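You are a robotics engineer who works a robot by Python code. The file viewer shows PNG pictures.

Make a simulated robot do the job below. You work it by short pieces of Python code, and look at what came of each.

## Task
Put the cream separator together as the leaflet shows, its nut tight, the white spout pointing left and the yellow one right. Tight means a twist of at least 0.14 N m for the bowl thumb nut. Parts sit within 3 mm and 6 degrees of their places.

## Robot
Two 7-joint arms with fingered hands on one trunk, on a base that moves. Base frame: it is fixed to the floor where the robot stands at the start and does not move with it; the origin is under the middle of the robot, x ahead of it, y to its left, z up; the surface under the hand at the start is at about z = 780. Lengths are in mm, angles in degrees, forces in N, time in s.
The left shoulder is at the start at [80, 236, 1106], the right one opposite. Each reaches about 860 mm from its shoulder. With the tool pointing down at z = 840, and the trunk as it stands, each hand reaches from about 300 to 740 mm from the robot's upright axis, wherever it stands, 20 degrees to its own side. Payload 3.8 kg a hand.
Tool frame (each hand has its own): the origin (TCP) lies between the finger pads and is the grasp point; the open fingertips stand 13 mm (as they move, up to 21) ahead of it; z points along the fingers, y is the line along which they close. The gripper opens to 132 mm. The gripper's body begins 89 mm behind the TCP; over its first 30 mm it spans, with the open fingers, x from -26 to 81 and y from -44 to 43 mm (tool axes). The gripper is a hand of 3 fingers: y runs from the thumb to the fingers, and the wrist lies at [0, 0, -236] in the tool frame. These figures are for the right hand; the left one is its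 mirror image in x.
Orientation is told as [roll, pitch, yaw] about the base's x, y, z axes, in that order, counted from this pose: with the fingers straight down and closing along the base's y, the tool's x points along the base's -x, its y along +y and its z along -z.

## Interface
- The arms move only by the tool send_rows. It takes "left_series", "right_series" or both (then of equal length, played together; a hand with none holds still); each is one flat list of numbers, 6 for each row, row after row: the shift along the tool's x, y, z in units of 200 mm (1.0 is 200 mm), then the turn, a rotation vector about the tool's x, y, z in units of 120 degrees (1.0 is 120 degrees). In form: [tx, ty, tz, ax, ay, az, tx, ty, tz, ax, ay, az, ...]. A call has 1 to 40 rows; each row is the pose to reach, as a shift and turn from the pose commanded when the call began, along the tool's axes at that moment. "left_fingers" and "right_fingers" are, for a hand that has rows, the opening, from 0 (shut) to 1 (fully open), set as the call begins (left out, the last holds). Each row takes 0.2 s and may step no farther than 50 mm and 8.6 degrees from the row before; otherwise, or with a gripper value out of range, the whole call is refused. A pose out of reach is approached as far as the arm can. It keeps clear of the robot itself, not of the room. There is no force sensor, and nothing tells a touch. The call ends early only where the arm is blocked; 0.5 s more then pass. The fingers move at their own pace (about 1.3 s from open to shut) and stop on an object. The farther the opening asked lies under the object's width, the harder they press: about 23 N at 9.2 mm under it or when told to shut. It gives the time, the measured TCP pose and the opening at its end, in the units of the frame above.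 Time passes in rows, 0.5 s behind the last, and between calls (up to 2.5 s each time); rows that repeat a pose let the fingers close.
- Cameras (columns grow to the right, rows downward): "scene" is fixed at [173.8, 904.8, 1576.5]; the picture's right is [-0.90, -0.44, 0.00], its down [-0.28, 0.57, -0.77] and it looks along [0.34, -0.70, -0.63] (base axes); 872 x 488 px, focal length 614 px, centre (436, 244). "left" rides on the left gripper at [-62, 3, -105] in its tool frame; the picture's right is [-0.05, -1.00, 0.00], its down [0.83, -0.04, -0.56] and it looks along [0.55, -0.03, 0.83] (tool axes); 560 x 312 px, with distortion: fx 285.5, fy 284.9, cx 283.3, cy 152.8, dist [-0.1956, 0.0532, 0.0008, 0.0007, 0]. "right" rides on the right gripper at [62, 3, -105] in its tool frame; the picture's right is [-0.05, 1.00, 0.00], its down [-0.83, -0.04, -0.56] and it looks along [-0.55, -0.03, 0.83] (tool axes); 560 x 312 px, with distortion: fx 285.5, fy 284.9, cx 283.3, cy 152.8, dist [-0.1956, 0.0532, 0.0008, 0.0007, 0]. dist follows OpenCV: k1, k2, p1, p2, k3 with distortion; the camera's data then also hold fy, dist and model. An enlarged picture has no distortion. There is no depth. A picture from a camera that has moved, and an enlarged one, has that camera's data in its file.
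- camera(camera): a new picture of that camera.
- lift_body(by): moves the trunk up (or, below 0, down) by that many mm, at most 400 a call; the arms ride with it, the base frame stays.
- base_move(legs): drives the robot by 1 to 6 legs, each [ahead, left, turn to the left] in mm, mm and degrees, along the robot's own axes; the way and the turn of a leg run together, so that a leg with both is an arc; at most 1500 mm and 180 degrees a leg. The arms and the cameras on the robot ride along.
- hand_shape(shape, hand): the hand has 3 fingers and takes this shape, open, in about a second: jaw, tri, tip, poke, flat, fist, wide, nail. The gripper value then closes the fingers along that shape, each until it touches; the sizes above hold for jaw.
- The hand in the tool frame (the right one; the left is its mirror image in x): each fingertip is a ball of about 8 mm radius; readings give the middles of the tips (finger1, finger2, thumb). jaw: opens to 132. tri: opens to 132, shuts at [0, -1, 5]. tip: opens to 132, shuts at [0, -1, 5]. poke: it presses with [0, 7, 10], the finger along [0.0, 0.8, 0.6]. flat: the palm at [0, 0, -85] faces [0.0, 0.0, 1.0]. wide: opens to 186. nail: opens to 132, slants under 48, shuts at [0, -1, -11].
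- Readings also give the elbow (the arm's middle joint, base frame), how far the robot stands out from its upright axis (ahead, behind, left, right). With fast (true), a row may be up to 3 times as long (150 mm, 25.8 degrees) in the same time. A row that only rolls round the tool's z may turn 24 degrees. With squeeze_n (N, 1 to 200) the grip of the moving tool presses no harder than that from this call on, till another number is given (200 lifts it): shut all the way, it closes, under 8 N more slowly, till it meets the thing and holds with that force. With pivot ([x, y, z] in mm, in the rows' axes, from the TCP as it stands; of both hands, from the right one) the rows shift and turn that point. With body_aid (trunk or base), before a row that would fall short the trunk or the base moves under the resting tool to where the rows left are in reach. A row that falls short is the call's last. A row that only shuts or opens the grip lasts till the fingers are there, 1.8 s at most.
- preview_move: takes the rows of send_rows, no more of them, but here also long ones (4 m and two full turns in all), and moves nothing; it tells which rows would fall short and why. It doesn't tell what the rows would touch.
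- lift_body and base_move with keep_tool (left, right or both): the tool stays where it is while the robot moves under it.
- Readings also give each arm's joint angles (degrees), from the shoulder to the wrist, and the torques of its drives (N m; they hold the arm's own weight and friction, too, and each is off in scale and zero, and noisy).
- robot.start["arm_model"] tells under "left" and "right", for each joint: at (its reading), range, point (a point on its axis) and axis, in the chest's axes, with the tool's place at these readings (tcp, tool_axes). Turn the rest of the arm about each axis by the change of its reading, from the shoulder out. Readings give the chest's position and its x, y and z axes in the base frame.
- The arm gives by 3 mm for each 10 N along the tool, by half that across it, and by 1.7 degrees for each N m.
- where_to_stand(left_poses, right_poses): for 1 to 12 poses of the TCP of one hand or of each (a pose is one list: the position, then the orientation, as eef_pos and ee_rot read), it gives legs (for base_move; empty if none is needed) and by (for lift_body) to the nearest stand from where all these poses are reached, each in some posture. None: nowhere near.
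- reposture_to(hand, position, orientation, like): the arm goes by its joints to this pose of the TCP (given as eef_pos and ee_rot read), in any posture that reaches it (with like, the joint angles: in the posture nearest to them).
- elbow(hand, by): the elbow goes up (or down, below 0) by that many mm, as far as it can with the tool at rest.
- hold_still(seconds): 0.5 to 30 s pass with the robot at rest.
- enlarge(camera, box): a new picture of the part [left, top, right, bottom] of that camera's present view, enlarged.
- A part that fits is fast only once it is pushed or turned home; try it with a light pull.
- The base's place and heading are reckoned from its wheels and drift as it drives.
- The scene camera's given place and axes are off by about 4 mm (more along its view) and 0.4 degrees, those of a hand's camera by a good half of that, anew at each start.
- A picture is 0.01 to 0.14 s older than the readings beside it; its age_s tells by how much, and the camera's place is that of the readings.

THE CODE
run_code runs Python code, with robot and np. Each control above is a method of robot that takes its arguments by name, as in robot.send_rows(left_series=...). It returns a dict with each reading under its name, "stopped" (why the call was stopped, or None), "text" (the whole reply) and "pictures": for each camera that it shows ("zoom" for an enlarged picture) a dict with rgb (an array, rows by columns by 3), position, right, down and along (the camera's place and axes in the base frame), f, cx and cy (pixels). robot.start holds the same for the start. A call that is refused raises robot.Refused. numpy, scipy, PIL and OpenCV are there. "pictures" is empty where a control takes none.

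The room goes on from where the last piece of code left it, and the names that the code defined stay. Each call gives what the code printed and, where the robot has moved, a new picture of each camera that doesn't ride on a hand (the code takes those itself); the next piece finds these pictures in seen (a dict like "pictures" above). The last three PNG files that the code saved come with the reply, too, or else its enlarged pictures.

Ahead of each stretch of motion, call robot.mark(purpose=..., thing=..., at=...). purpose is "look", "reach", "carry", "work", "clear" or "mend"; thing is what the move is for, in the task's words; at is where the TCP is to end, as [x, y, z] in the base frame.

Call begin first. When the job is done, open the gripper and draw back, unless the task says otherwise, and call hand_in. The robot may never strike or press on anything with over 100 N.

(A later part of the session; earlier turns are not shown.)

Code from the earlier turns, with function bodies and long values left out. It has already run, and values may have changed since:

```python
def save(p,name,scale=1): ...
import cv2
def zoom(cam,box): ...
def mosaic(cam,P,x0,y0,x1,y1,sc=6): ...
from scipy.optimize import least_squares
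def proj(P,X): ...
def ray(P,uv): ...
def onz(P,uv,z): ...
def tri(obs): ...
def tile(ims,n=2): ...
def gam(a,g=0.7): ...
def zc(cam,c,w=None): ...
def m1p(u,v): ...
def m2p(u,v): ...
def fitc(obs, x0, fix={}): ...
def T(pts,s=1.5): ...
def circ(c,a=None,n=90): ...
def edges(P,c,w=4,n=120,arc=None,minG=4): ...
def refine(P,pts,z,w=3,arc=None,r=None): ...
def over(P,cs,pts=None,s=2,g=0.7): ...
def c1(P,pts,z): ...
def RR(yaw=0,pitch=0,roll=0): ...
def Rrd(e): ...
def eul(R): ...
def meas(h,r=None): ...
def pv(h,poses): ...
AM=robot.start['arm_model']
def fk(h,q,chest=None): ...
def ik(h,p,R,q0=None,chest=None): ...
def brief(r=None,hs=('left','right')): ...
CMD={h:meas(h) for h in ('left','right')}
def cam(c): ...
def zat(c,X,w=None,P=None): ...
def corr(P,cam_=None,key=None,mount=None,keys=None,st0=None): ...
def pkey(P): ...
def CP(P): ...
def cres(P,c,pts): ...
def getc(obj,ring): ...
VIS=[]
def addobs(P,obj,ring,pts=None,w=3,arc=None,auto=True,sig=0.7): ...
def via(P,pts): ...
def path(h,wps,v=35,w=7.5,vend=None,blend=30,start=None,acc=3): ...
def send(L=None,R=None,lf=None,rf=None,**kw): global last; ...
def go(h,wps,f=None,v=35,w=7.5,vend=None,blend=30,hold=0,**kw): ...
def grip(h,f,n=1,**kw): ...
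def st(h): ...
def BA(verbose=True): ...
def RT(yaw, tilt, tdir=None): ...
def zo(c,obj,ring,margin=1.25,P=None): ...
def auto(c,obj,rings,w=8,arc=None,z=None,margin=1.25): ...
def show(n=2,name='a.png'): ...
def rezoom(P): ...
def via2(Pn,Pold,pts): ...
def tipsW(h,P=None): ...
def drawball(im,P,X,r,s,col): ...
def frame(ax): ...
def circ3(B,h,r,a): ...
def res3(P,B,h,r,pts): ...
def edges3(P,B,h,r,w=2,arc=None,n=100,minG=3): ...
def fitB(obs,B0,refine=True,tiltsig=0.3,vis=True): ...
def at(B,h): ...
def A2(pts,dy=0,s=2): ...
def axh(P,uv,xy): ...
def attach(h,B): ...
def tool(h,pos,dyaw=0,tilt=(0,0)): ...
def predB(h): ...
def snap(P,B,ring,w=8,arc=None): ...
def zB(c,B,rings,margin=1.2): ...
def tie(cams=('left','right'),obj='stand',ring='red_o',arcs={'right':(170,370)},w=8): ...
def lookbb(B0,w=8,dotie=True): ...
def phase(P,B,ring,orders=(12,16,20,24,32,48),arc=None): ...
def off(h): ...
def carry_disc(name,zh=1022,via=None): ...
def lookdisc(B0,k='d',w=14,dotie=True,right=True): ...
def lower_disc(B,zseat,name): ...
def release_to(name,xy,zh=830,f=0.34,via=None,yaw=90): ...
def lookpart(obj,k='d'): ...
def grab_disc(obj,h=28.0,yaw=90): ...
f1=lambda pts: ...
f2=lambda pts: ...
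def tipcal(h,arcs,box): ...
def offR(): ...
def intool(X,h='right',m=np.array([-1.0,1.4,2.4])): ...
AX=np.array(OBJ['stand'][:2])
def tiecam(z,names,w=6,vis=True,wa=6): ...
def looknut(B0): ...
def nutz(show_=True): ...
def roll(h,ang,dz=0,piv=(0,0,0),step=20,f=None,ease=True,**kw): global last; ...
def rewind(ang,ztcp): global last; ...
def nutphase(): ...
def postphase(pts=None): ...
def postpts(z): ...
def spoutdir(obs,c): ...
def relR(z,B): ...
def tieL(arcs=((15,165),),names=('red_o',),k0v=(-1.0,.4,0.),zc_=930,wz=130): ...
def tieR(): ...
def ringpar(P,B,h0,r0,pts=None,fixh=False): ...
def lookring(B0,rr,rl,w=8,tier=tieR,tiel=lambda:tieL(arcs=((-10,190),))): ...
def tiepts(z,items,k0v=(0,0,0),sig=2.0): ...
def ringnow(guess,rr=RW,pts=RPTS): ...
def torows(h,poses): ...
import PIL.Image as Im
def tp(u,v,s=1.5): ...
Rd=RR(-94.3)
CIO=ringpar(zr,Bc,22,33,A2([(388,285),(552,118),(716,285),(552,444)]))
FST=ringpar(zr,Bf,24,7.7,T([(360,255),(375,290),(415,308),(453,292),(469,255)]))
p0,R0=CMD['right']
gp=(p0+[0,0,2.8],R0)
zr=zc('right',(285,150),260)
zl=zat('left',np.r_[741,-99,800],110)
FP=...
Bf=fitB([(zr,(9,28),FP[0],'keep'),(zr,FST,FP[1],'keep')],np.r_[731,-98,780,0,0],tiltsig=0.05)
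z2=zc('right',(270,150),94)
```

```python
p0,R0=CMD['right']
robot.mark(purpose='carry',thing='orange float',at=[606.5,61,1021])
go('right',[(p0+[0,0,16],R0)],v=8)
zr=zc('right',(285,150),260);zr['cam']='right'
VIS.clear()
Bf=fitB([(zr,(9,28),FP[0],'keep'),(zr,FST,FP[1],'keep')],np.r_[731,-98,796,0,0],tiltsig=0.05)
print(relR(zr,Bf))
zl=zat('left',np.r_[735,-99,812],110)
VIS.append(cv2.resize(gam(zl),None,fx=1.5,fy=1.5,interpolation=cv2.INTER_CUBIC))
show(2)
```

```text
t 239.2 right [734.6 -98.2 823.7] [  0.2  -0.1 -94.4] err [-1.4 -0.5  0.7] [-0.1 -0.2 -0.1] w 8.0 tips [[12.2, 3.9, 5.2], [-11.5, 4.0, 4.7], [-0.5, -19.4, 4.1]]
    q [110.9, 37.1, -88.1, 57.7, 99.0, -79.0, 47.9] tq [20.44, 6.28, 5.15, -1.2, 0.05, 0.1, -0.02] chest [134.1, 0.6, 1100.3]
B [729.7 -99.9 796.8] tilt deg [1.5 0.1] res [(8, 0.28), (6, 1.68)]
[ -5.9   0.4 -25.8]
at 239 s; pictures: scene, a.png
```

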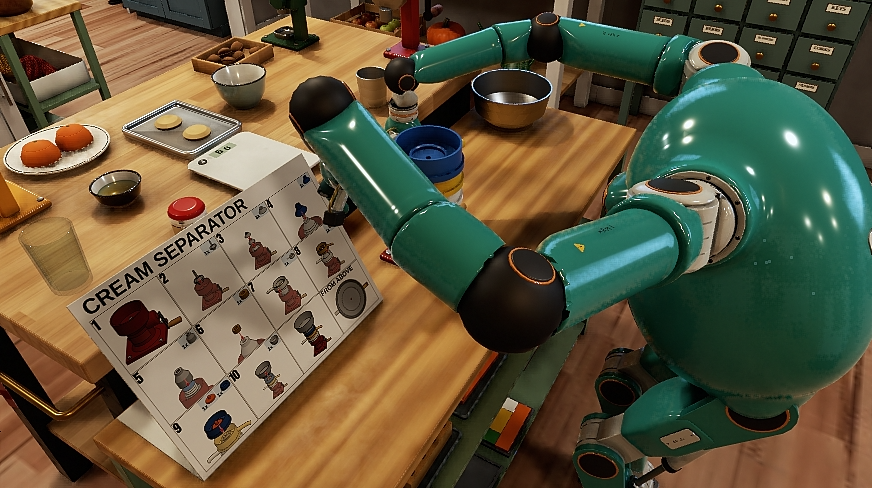

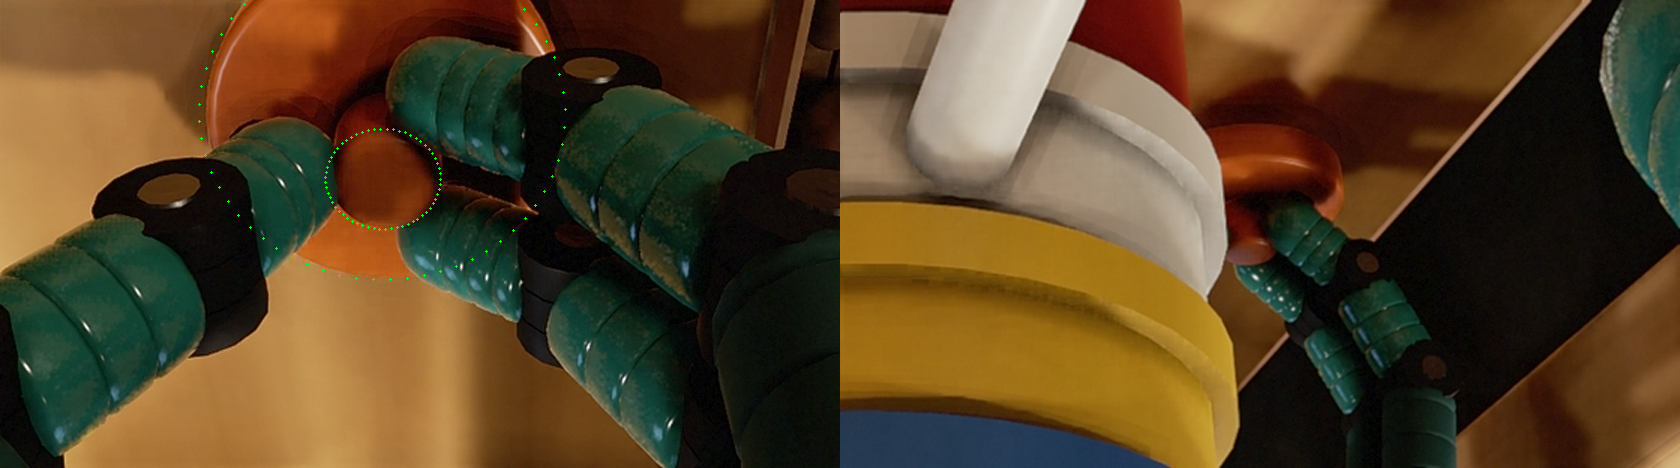

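```python
zr2=zc('right',(285,150),260);zr2['cam']='right'
d_=np.abs(zr2['rgb'].astype(float)-zr['rgb']).mean(2)
print(d_.mean(),np.percentile(d_,99.9))
z2b=zc('right',(270,150),94);z2b['cam']='right'
Im.fromarray(np.vstack([np.hstack([gam(z2),gam(z2b)]),np.hstack([gam(zr2),np.repeat(np.clip(d_*8,0,255).astype(np.uint8)[...,None],3,2)])])).resize((1680,936),Im.LANCZOS).save('b.png')
```

```text
2.5259386446886447 8.333333333333334
at 239 s; pictures: b.png
```

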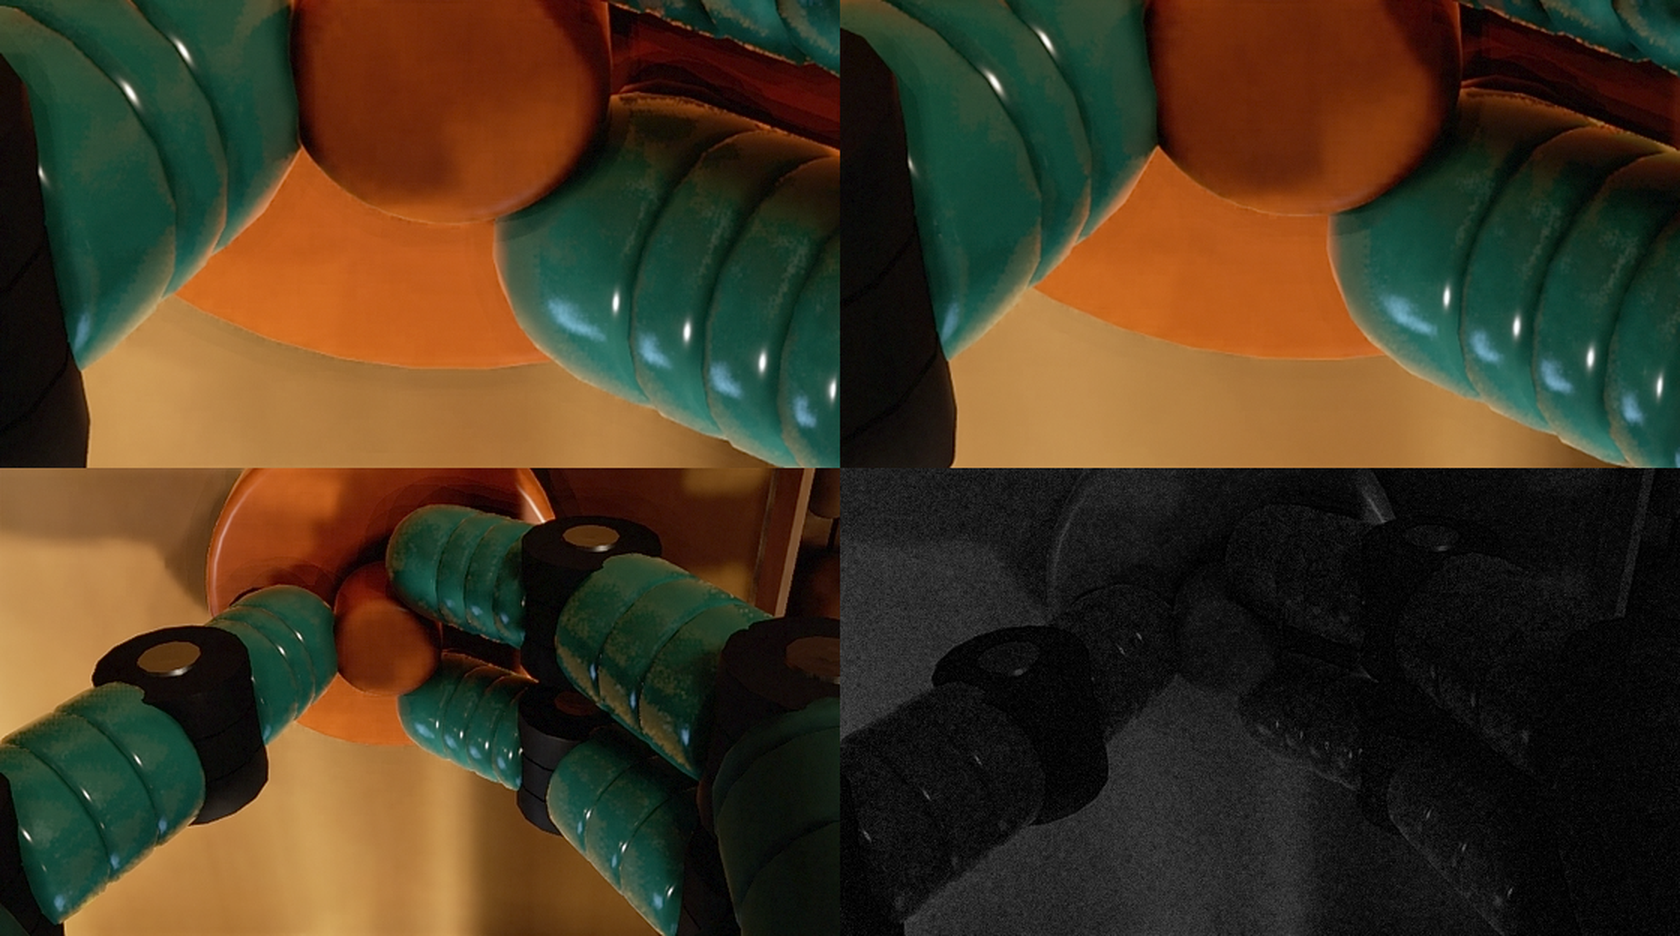

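```python
p0,R0=CMD['right']
wps=[(np.r_[730,-90,1000],Rd),(np.r_[700,-40,1078],Rd),(np.r_[606.5,61,1078],Rd),(np.r_[606.5,61,1038],Rd)]
pp=path('right',wps,v=32,blend=30,vend=3);t_=pv('right',pp);print(t_[:60]);print(np.round([p for p,_ in pp]))
if t_.startswith('every'): go('right',wps,v=32,blend=30,vend=3)
zr=zc('right',(285,135),380);zr['cam']='right'
zl=zat('left',np.r_[AX,1020],200)
Im.fromarray(np.hstack([gam(zr),gam(zl)])).resize((1680,468),Im.LANCZOS).save('b.png')
```

```text
every row is in reach
right fingertips at the last pose, as 
[[ 736.  -97.  829.]
 [ 735.  -97.  845.]
 [ 734.  -96.  871.]
 [ 733.  -94.  901.]
 [ 732.  -93.  932.]
 [ 731.  -92.  962.]
 [ 729.  -88.  993.]
 [ 722.  -77. 1020.]
 [ 713.  -61. 1045.]
 [ 702.  -44. 1067.]
 [ 684.  -23. 1078.]
 [ 666.   -4. 1078.]
 [ 650.   14. 1078.]
 [ 636.   29. 1078.]
 [ 623.   43. 1078.]
 [ 613.   54. 1072.]
 [ 607.   60. 1063.]
 [ 606.   61. 1053.]
 [ 606.   61. 1045.]
 [ 606.   61. 1040.]
 [ 606.   61. 1038.]]
t 243.6 right [ 604.3   61.1 1036.1] [  0.2  -0.1 -94.4] err [-2.2  0.1 -1.9] [-0.1 -0.2 -0.1] w 8.0 tips [[12.2, 3.9, 5.2], [-11.5, 4.0, 4.7], [-0.5, -19.4, 4.1]]
    q [133.6, 30.3, -80.1, 70.8, 110.8, -95.2, 74.7] tq [17.6, 6.35, 5.48, -2.31, 0.06, 0.1, -0.01] chest [134.3, -0.4, 1101.9]
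at 244 s; pictures: scene, b.png
```

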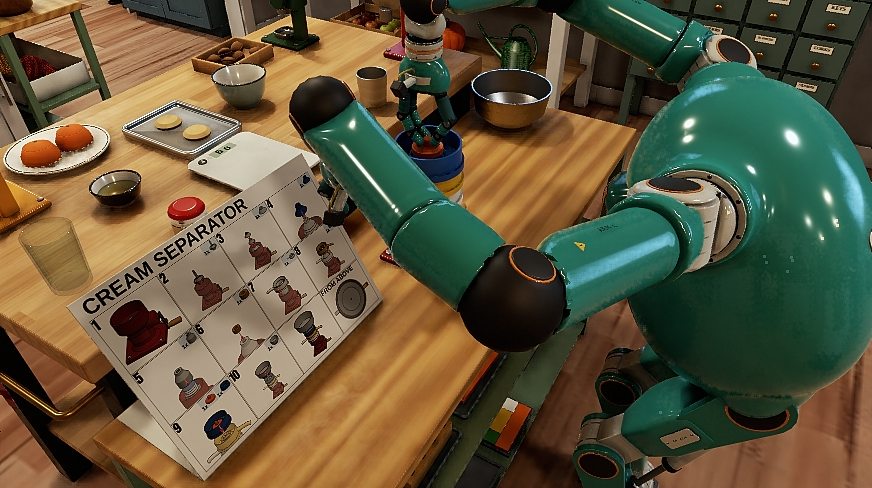

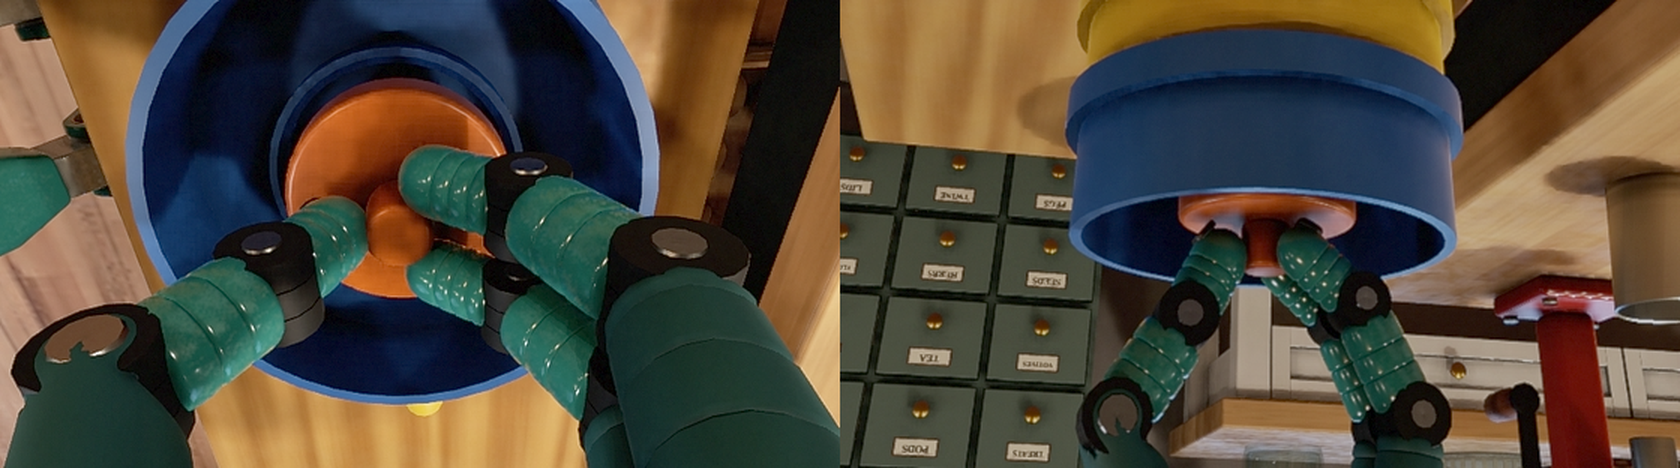

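```python
VIS.clear()
Bch2=fitB([(zr,(44,60),T([(127,160),(150,55),(160,270),(300,385),(395,403),(490,388),(658,150),(630,45)])),(zr,CIO,T([(270,170),(305,85),(395,45),(480,80),(521,150)]),(0,180))],np.r_[600,61.5,983,0,0],tiltsig=0.002)
Bf=fitB([(zr,(1.5,28),T([(295,150),(330,100),(395,78),(460,98),(500,145)]),(25,150)),(zr,(9,28),T([(360,292),(385,297),(405,297),(286,200)]),'keep'),(zr,FST,T([(367,232),(378,256),(400,265),(422,256),(432,235)]),'keep')],np.r_[600,61.5,1010,0,0],tiltsig=0.02)
print(Bf[:3]-Bch2[:3],relR(zr,Bf))
show(2)
```

```text
B [598.8  59.9 981.7] tilt deg [ 0. -0.] res [(63, 0.19), (96, 0.08)]
B [ 600.2   60.5 1008. ] tilt deg [0.3 1.1] res [(100, 0.02), (4, 0.42), (5, 0.98)]
[ 1.3  0.6 26.3] [ -5.    0.3 -26.8]
at 244 s; pictures: a.png
```

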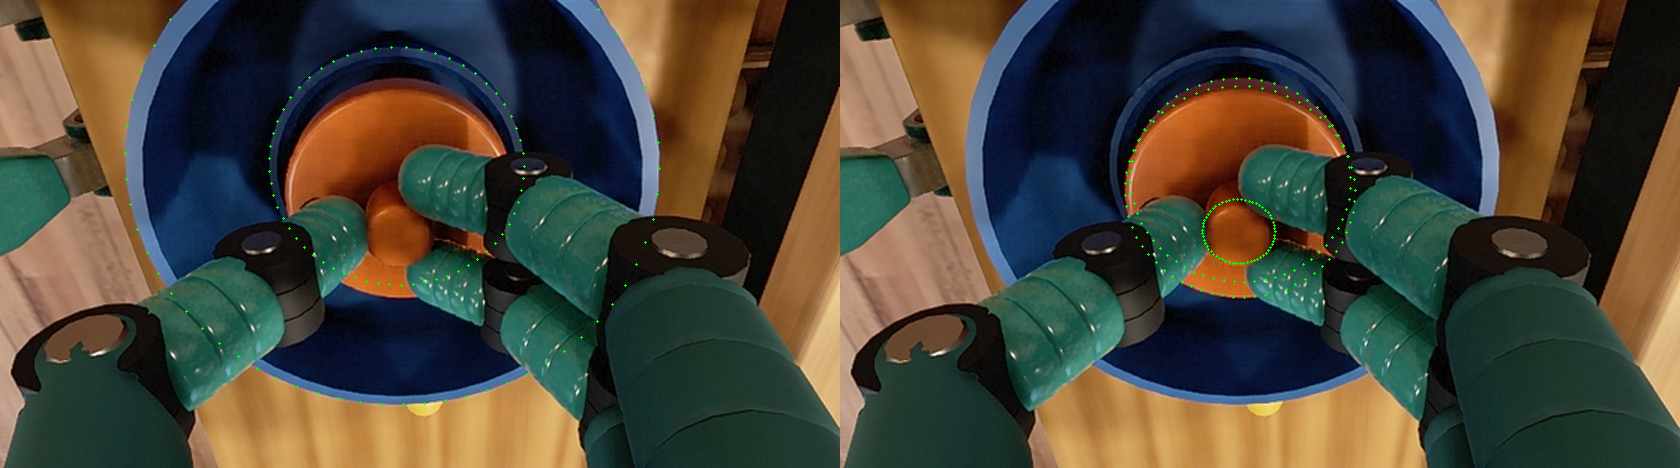

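```python
p0,R0=CMD['right']
go('right',[(p0+[-1.6,-0.7,-4],R0),(p0+[-1.6,-0.7,-15.3],R0)],v=3.0,blend=1)
zr=zc('right',(285,135),380);zr['cam']='right'
zl=zat('left',np.r_[AX,1020],200)
VIS.clear()
Bf=fitB([(zr,(1.5,28),T([(295,150),(330,100),(395,78),(460,98),(500,145)]),'keep'),(zr,(9,28),T([(360,292),(385,297),(405,297),(286,200)]),'keep'),(zr,FST,T([(367,232),(378,256),(400,265),(422,256),(432,235)]),'keep')],np.r_[600,61.5,995,0,0],tiltsig=0.02)
VIS.append(cv2.resize(gam(zl),None,fx=1.5,fy=1.5,interpolation=cv2.INTER_CUBIC));show(2)
```

```text
t 245.4 right [ 604.6   60.2 1023.7] [  0.2  -0.1 -94.4] err [-0.3 -0.1  1. ] [-0.1 -0.2 -0.1] w 8.1 tips [[12.2, 3.9, 5.2], [-12.0, 2.8, 4.8], [-0.5, -19.4, 4.1]]
    q [132.3, 30.5, -80.3, 72.5, 109.9, -93.9, 75.5] tq [15.99, 5.98, 5.37, -2.09, 0.05, 0.22, 0.07] chest [134.2, -0.4, 1102.0]
B [599.7  59.  994.8] tilt deg [0.7 0.9] res [(5, 0.4), (4, 0.61), (5, 1.2)]
at 245 s; pictures: scene, a.png
```

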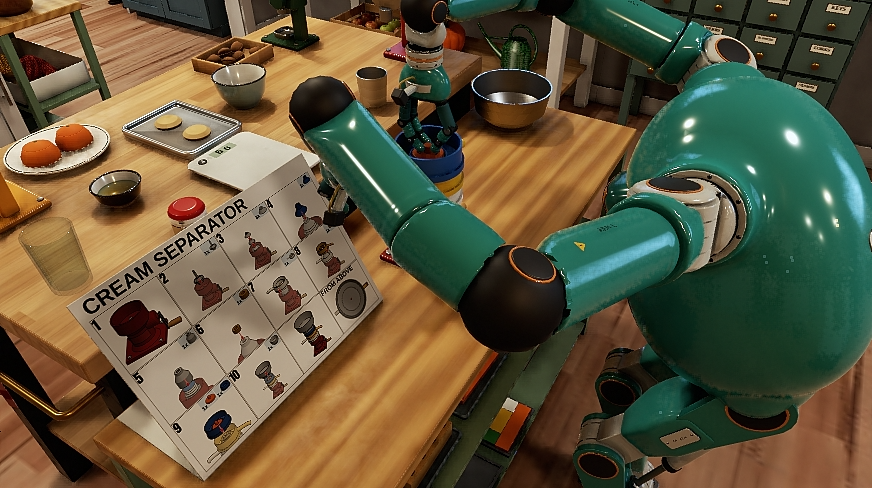

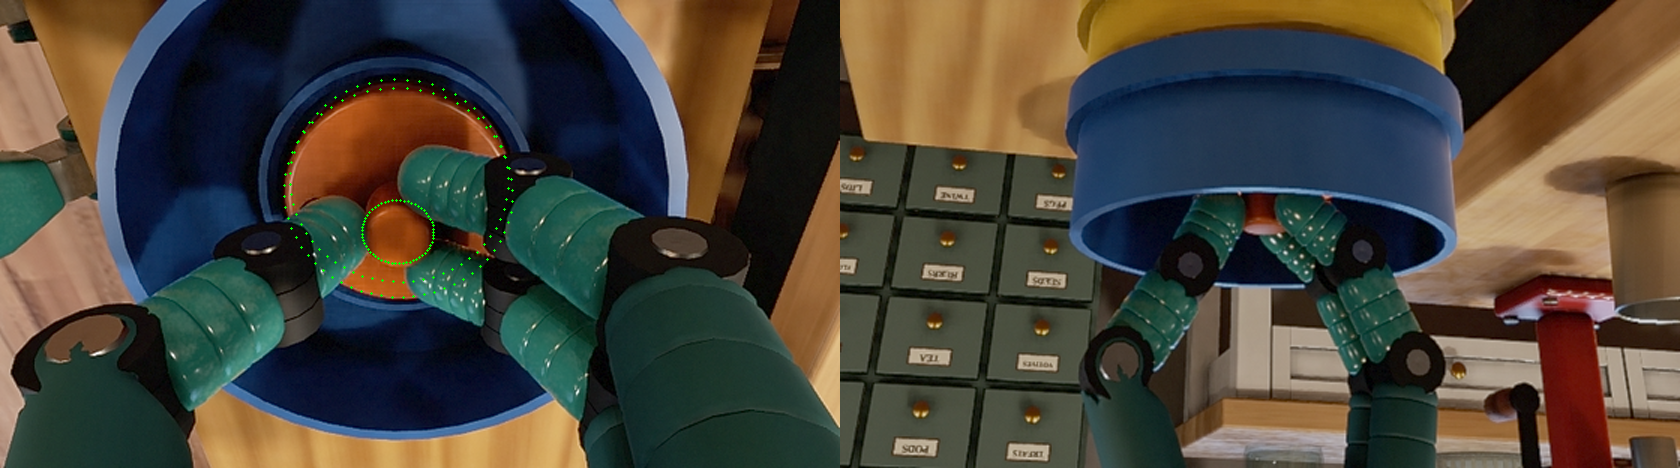

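```python
VIS.clear()
Bch2=fitB([(zr,(44,60),T([(98,190),(125,60),(135,300),(300,425),(395,439),(490,425),(688,170),(655,45)])),(zr,CIO,T([(259,180),(300,95),(395,57),(485,92),(529,150)]),(0,180))],np.r_[600,61.5,983,0,0],tiltsig=0.002)
print(Bf[:3]-Bch2[:3])
p0,R0=CMD['right']
robot.mark(purpose='clear',thing='orange float',at=[603,60.5,1075])
gp=(p0+[0,0,1.2],R0)
send(R=[gp]*3,rf=0.3);st('right')
go('right',[(np.r_[603,60.5,1075],Rd)],v=22)
zr=zc('right',(285,135),380);zr['cam']='right'
zl=zat('left',np.r_[AX,1020],200)
Im.fromarray(np.hstack([gam(zr),gam(zl)])).resize((1680,468),Im.LANCZOS).save('b.png')
```

```text
B [599.4  59.5 982.7] tilt deg [0. 0.] res [(60, 0.22), (96, 0.05)]
[ 0.3 -0.5 12.1]
t 246.5 right [ 604.6   60.1 1023.8] [  0.2  -0.1 -94.4] err [-0.3 -0.2 -0.1] [-0.1 -0.2 -0.1] w 40.4 tips [[11.8, 24.4, 5.0], [-12.0, 23.4, 4.8], [0.1, -32.0, 3.1]]
    q [132.3, 30.5, -80.3, 72.5, 109.9, -94.0, 75.5] tq [17.67, 6.47, 5.81, -2.11, 0.08, 0.13, -0.03] chest [134.3, -0.4, 1101.9]
t 248.0 right [ 602.5   60.1 1074.4] [  0.1  -0.1 -94.4] err [-0.5 -0.4 -0.6] [-0.1 -0.1 -0.1] w 39.2 tips [[11.0, 26.4, 5.5], [-12.8, 26.9, 5.2], [0.1, -29.3, 3.5]]
    q [136.9, 30.1, -78.7, 67.3, 112.8, -99.0, 73.3] tq [18.1, 6.41, 5.52, -2.95, 0.09, 0.0, -0.08] chest [134.4, -0.4, 1101.6]
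at 248 s; pictures: scene, b.png
```

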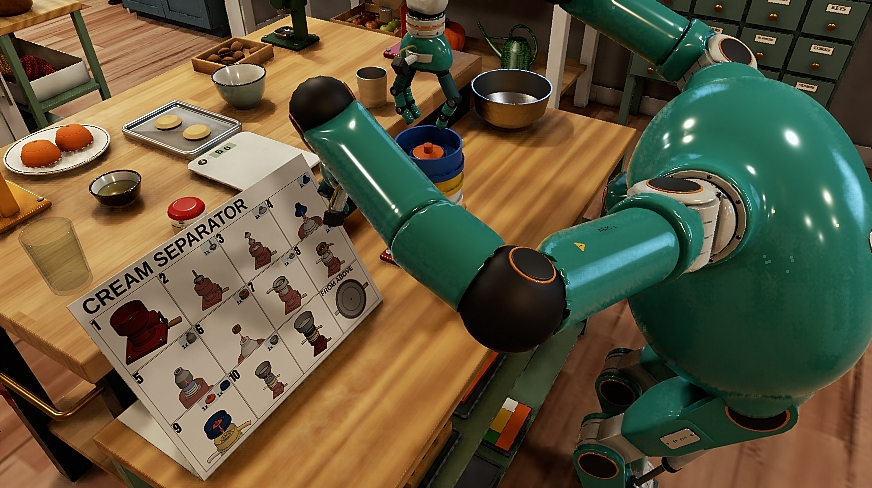

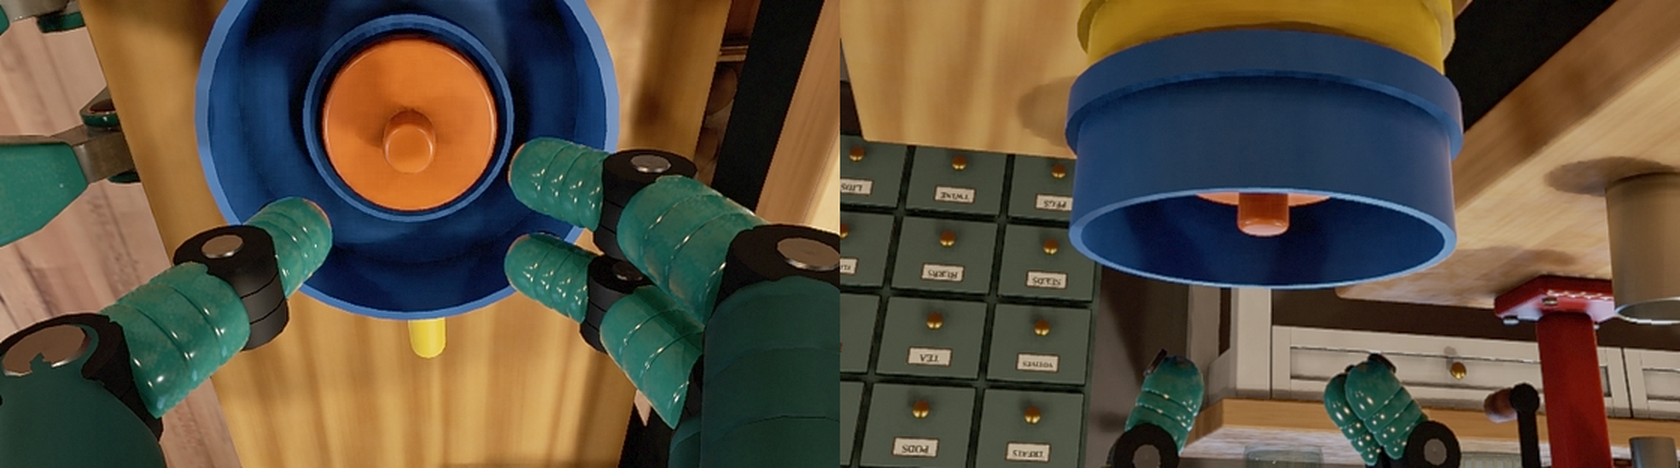

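```python
VIS.clear()
Bch3=fitB([(zr,(44,60),T([(196,115),(215,25),(225,205),(405,320),(490,298),(618,110),(595,15)])),(zr,CIO,T([(304,117),(408,15),(513,117),(408,222)]))],np.r_[600,61.5,983,0,0],tiltsig=0.002)
Bf=fitB([(zr,(9,28),T([(323,125),(345,183),(408,210),(470,183),(496,125)]),(170,370)),(zr,FST,T([(385,147),(393,166),(409,173),(426,166),(433,147)]),'keep')],np.r_[600,61.5,995,0,0],tiltsig=0.002)
print(Bf[:3]-Bch3[:3])
z1=zc('scene',(511,98),145);z2=zc('scene',(318,318),145);z3=zc('scene',(268,385),145)
z4=cam('right')
Im.fromarray(np.vstack([np.hstack([gam(z1),gam(z2)]),np.hstack([gam(z3),cv2.resize(gam(z4),(872,488))])])).save('b.png')
```

```text
B [598.7  59.2 982.5] tilt deg [ 0. -0.] res [(59, 0.22), (100, 0.03)]
B [599.   58.2 994.2] tilt deg [0. 0.] res [(100, 0.22), (5, 1.48)]
[ 0.3 -1.  11.7]
at 248 s; pictures: b.png
```

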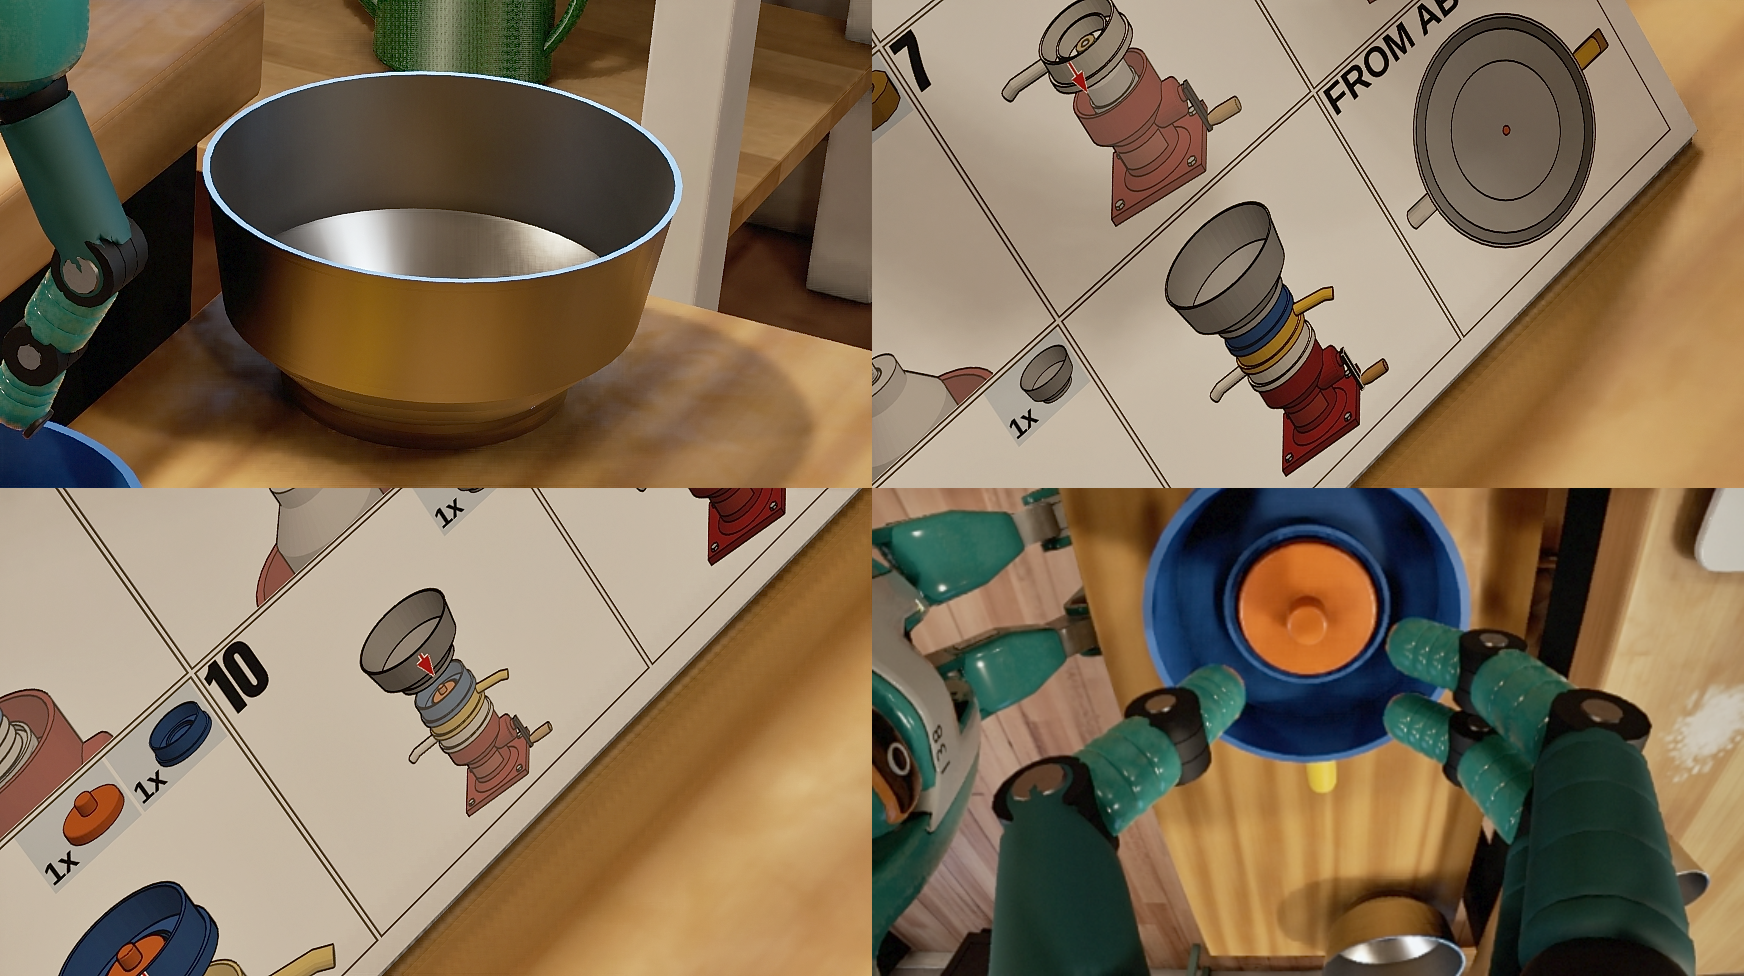

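```python
z1['cam']='scene'
VIS.clear()
Bt=fitB([(z1,(99.5,103.5),np.array([(203,165),(420,71),(682,186),(430,283),(280,255),(600,262),(280,98),(590,104)]))],np.r_[646.2,-514.8,778.6,0,0],tiltsig=0.0005,vis=False)
Pc=CP(z1)
def rp(pts,h0,r0):
    s=least_squares(lambda x:np.r_[res3(Pc,Bt,x[0],x[1],np.array(pts,float))],[h0,r0]);return s.x.round(1),np.abs(s.fun).max().round(2)
print('shoulder',rp([(232,328),(270,368),(330,392),(430,403),(530,396),(600,368),(636,335)],42,96))
print('crease',rp([(420,208),(300,222),(560,235),(350,212),(500,217)],42,93))
print('skirt bottom',rp([(430,448),(330,428),(520,434),(295,400),(555,413)],0,64.5))
print('rim in',rp([(211,165),(420,75),(675,186),(430,278)],99.5,100.5))
im=over(Pc,[np.r_[Bt[:2],Bt[2]+h,r] for h,r in [(99.5,103.5),(40,96),(12,64.5),(0,64.5)]],s=1.5)
Im.fromarray(im).save('b.png')
def tankpose(cx,cy,zb,phi,lean=35,h=56,r=96.3):
    R=RT(phi+90,lean,phi+180)
    m=np.r_[cx+r*np.cos(np.radians(phi)),cy+r*np.sin(np.radians(phi)),zb+h]
    return m-R@np.array([0,-0.5,5]),R
np.set_printoptions(precision=2,suppress=True)
for phi in (150,165,176,190):
    p,R=tankpose(646.2,-514.8,778.6,phi);print('tank',phi,p,ik('right',p,R,q0=[100,110,-100,120,92,-40,30]))
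for phi in (176,190,205,220,235,250):
    p,R=tankpose(600.5,61,1045,phi);print('stack',phi,p,ik('right',p,R))
print(AM['right']['range'])
```

```text
B [ 651.5 -530.   770.3] tilt deg [ 0. -0.] res [(72, 0.55)]
shoulder (array([36.6, 93.2]), np.float64(4.2))
crease (array([35.3, 98.8]), np.float64(1.15))
skirt bottom (array([-0.6, 64.2]), np.float64(1.58))
rim in (array([100.2, 101.2]), np.float64(1.02))
tank 150 [ 560.67 -465.42  838.98] (array([ 97.23, 109.66, -99.28, 129.89,  45.03, -55.37,  94.71]), np.float64(0.0052024731641778735))
tank 165 [ 550.81 -489.24  838.98] (array([ 100.63,  118.01, -106.84,  126.62,   48.69,  -37.68,   71.81]), np.float64(0.005615565331237797))
tank 176 [ 547.68 -507.91  838.98] (array([  99.32,  121.27, -107.78,  120.94,   63.81,  -26.03,   44.93]), np.float64(0.0040129424302338765))
tank 190 [ 548.94 -531.95  838.98] (array([ 103.85,  121.86, -113.45,  110.25,  106.49,  -21.87,  -11.54]), np.float64(0.006223041118882108))
stack 176 [ 501.98   67.89 1105.38] (array([149.24,  34.1 , -76.54, 110.24,  94.37, -96.04, 111.87]), np.float64(0.002418796924583757))
stack 190 [ 503.24   43.85 1105.38] (array([143.57,  43.14, -71.4 , 119.58,  91.09, -92.22,  99.59]), np.float64(0.002478468045731997))
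stack 205 [ 510.99   19.26 1105.38] (array([136.68,  53.15, -66.36, 125.38,  90.26, -85.95,  81.64]), np.float64(0.0025153424235154144))
stack 220 [ 524.85   -2.48 1105.38] (array([129.53,  62.21, -62.37, 126.06,  93.37, -78.18,  58.98]), np.float64(0.002663297562439779))
stack 235 [ 543.85  -19.9  1105.38] (array([122.11,  67.62, -58.5 , 121.48, 100.28, -72.94,  33.  ]), np.float64(0.00297553836460124))
stack 250 [ 566.72  -31.8  1105.38] (array([114.21,  67.07, -52.54, 112.31, 107.8 , -74.69,   7.09]), np.float64(0.003293871363650751))
[[-66.0, 170.0], [-23.0, 147.0], [-147.0, 147.0], [2.0, 144.0], [-164.0, 164.0], [-115.0, 115.0], [-172.0, 172.0]]
at 248 s; pictures: b.png
```

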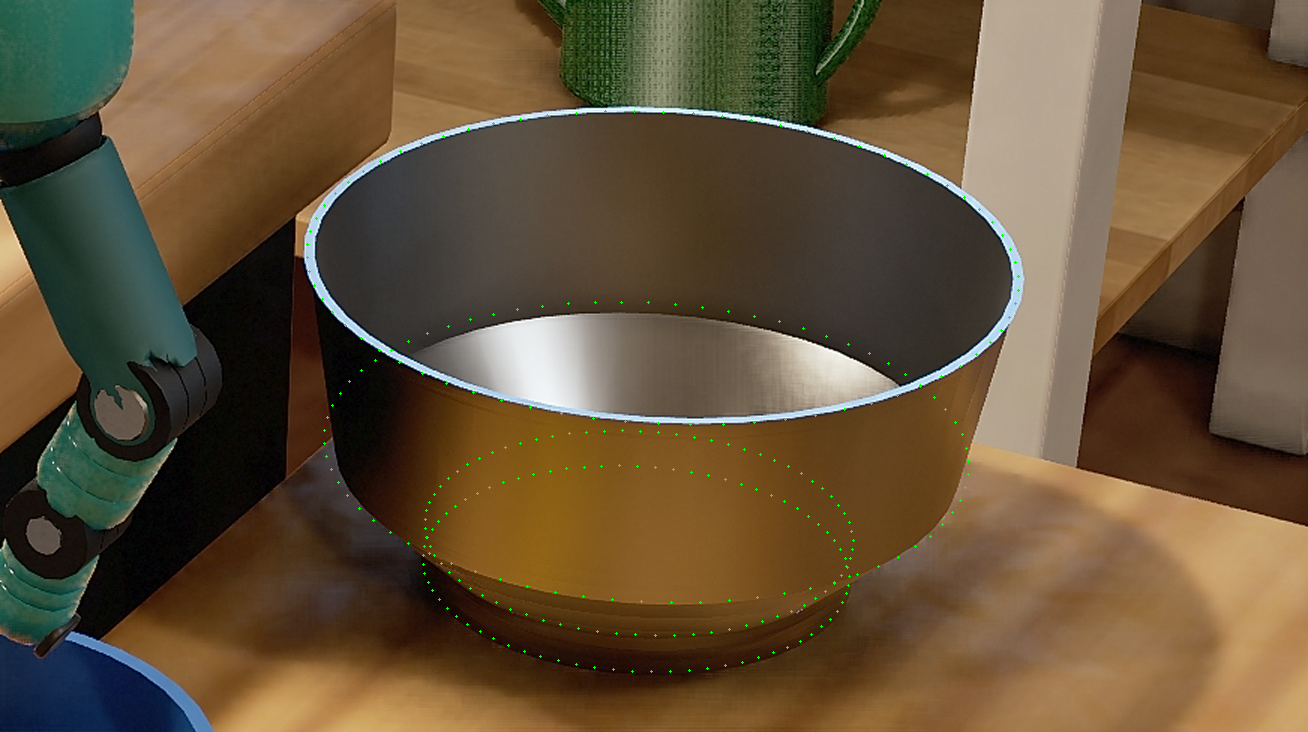

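```python
PHI=165
pg,Rg=tankpose(646.2,-514.8,778.6,PHI,lean=35,h=55,r=96.0)
uo=np.r_[np.cos(np.radians(PHI)),np.sin(np.radians(PHI)),0]
up=np.r_[0,0,1]+uo*np.tan(np.radians(7))
pre=pg+up*85
Rm=RT(-97,8,-10)
wps=[(np.r_[585,-70,1072],Rm),(pre+up*50+[0,30,0],Rg),(pre,Rg)]
pp=path('right',wps,v=40,blend=45);t_=pv('right',pp);print(len(pp),t_[:300]);print(np.round([p for p,_ in pp]))
print(pg,Rg)
```

```text
18 every row is in reach
right fingertips at the last pose, as now bent (base frame): [[568.0, -482.0, 935.0], [561.0, -505.0, 935.0], [520.0, -481.0, 903.0]]
[[ 602.   53. 1075.]
 [ 599.   33. 1074.]
 [ 595.    0. 1074.]
 [ 589.  -38. 1073.]
 [ 584.  -76. 1068.]
 [ 579. -114. 1061.]
 [ 574. -151. 1051.]
 [ 570. -189. 1041.]
 [ 565. -226. 1032.]
 [ 560. -263. 1022.]
 [ 555. -300. 1013.]
 [ 550. -338. 1003.]
 [ 545. -375.  994.]
 [ 541. -412.  984.]
 [ 538. -447.  968.]
 [ 538. -472.  947.]
 [ 540. -482.  930.]
 [ 541. -487.  923.]]
[ 551.1  -489.32  837.98] [[ 0.26  0.79  0.55]
 [ 0.97 -0.21 -0.15]
 [ 0.    0.57 -0.82]]
at 248 s; pictures: scene
```

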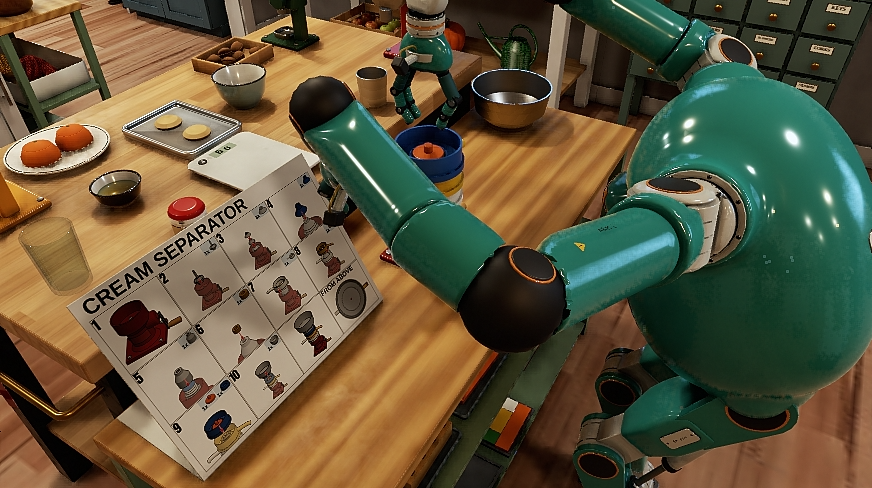

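```python
robot.mark(purpose='reach',thing='steel tank',at=[float(x) for x in pg])
go('right',wps,v=40,blend=45,f=0.36)
zr=zc('right',(280,156),558);zr['cam']='right'
z1=zc('scene',(530,90),170);z1['cam']='scene'
Im.fromarray(np.hstack([cv2.resize(gam(zr),(876,488),interpolation=cv2.INTER_CUBIC),gam(z1)])).save('b.png')
Im.fromarray(gam(zr)).resize((1120,624),Im.LANCZOS).save('c.png')
```

```text
t 252.0 right [ 539.  -486.3  924.1] [  35.2    0.1 -104.8] err [-2.02  0.32  1.12] [ 0.05 -0.22  0.2 ] w 46.7 tips [[12.3, 31.7, 5.2], [-11.7, 32.3, 5.4], [0.5, -33.2, 3.7]]
    q [113.2, 127.6, -101.7, 130.5, 68.5, -49.7, 53.2] tq [3.52, 0.98, 6.05, -1.81, -0.27, 0.25, 0.07] chest [134.4, -0.4, 1101.4]
at 252 s; pictures: scene, b.png, c.png
```

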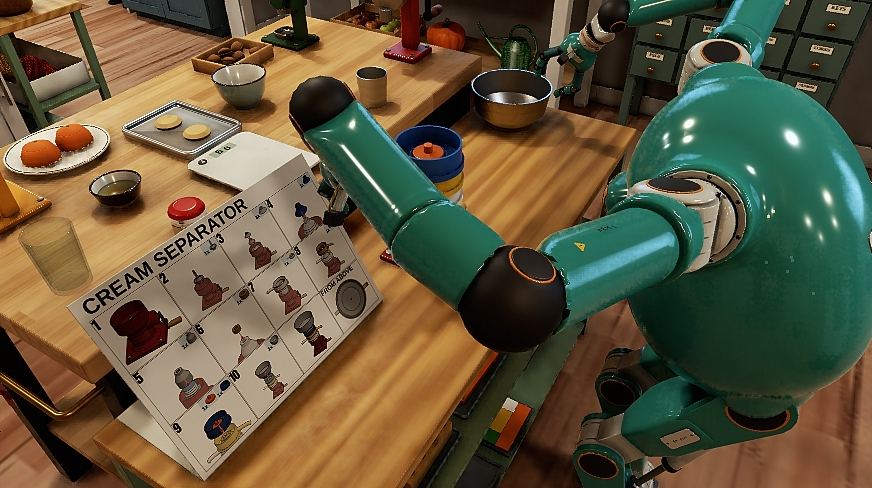

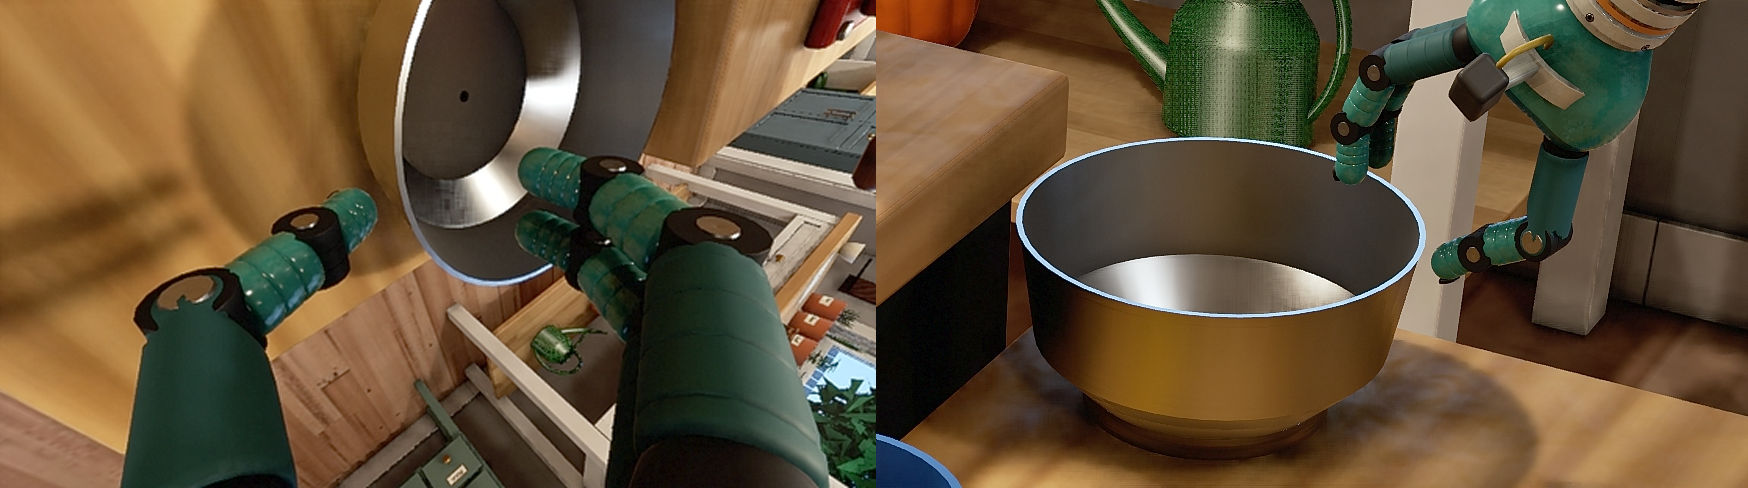

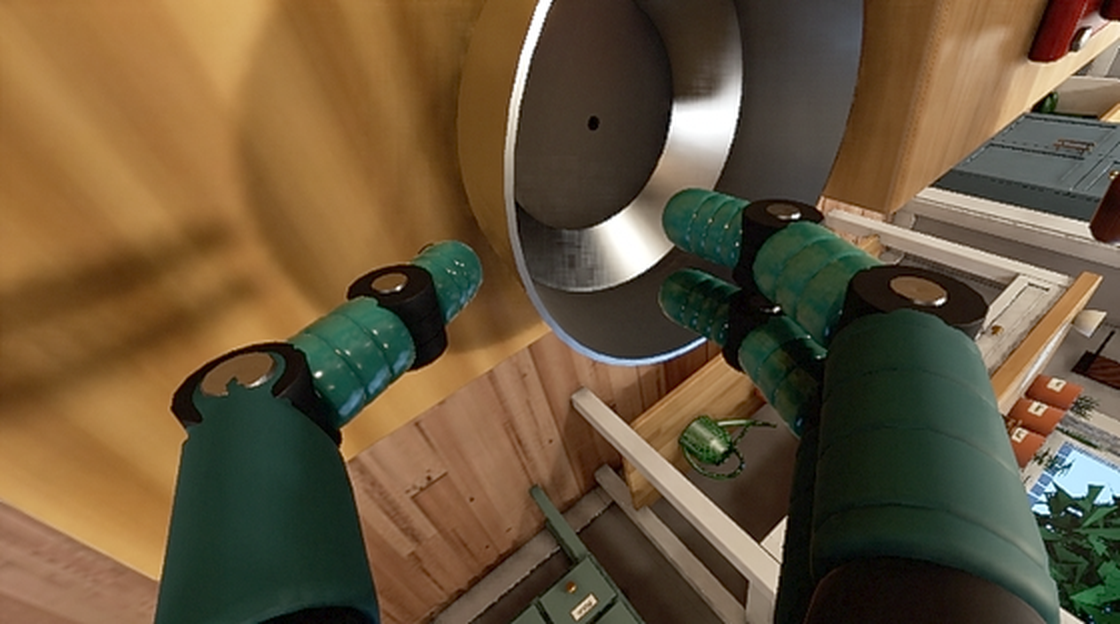

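```python
VIS.clear()
pts=A2([(538,5),(513,80),(504,170),(514,255),(545,320),(590,357),(640,366),(690,351),(823,195),(848,125),(862,50)])
z1pts=np.array([(1017-876,218),(1200-876,138),(1427-876,235),(1230-876,317),(1090-876,290),(1360-876,298),(1090-876,158)],float)
Pr=CP(zr);Ps=CP(z1)
def f(x):
    B=np.r_[x[0],x[1],778.6,0,0]
    return np.r_[res3(Pr,B,x[2],x[3],pts)]
s=least_squares(f,[646,-515,99.5,103]);print(s.x,np.abs(s.fun).max())
hole=A2([(593.5,123)])
print(onz(Pr,hole,778.6+12),onz(Pr,hole,778.6+10))
def f(x):
    B=np.r_[x[0],x[1],778.6,0,0]
    return np.r_[res3(Pr,B,x[2],x[3],pts),res3(Ps,B,x[2],x[3],z1pts)*0.5,(proj(Pr,np.r_[x[0],x[1],778.6+12])-hole).ravel()]
s=least_squares(f,[646,-515,99.5,103]);print(s.x,np.abs(s.fun).max())
Bt=np.r_[s.x[:2],778.6,0,0]
TCR=ringpar(zr,Bt,37,92,A2([(740,30),(742,100),(725,180),(650,265),(600,290),(550,285)]))
TFL=ringpar(zr,Bt,12,57,A2([(660,35),(672,100),(655,175),(600,225),(550,225)]))
print(TCR,TFL)
```

```text
[ 1379.51 -1032.63  -563.53   628.37] 0.9946217857055917
[[ 643.97 -516.84  790.6 ]] [[ 645.3  -517.77  788.6 ]]
[ 645.02 -517.38   99.14  104.26] 2.4941547716619357
(37.758992079440894, 91.88245127027099) (10.748580895377252, 62.716870079470716)
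at 252 s; pictures: none, as the robot has not moved
```

```python
pg,Rg=tankpose(645.8,-517.4,778.6,PHI,lean=35,h=55,r=96.0)
go('right',[(pg+up*50,Rg),(pg,Rg)],v=22,vend=3,blend=15)
za=zc('scene',(530,100),170);za['cam']='scene'
grip('right',0.0,n=3,squeeze_n=200)
zr=zc('right',(280,156),558);zr['cam']='right'
z1=zc('scene',(530,100),170);z1['cam']='scene'
Im.fromarray(np.hstack([gam(za),gam(z1)])).save('b.png')
Im.fromarray(gam(zr)).resize((1120,624),Im.LANCZOS).save('c.png')
```

```text
t 254.0 right [ 550.1 -490.9  837.5] [  35.2    0.1 -104.8] err [-0.6   1.02 -0.48] [ 0.05 -0.22  0.2 ] w 46.7 tips [[12.3, 31.7, 5.2], [-11.7, 32.3, 5.4], [0.5, -33.2, 3.7]]
    q [105.7, 118.4, -112.1, 126.0, 48.4, -37.3, 70.7] tq [5.01, 3.39, 5.29, -1.02, -0.25, 0.31, 0.04] chest [134.5, -0.4, 1101.4]
t 256.4 right [ 550.3 -490.8  837.2] [  35.1    0.  -104.8] err [-0.4   1.12 -0.78] [-0.03 -0.1   0.2 ] w 0.0 tips [[12.0, 7.4, 4.8], [-12.0, 6.5, 4.6], [-0.7, -7.4, 3.2]]
    q [105.7, 118.3, -112.1, 126.0, 48.6, -37.4, 70.5] tq [4.98, 3.25, 5.36, -0.88, -0.06, 0.19, -0.03] chest [134.6, -0.5, 1101.4]
at 256 s; pictures: scene, b.png, c.png
```

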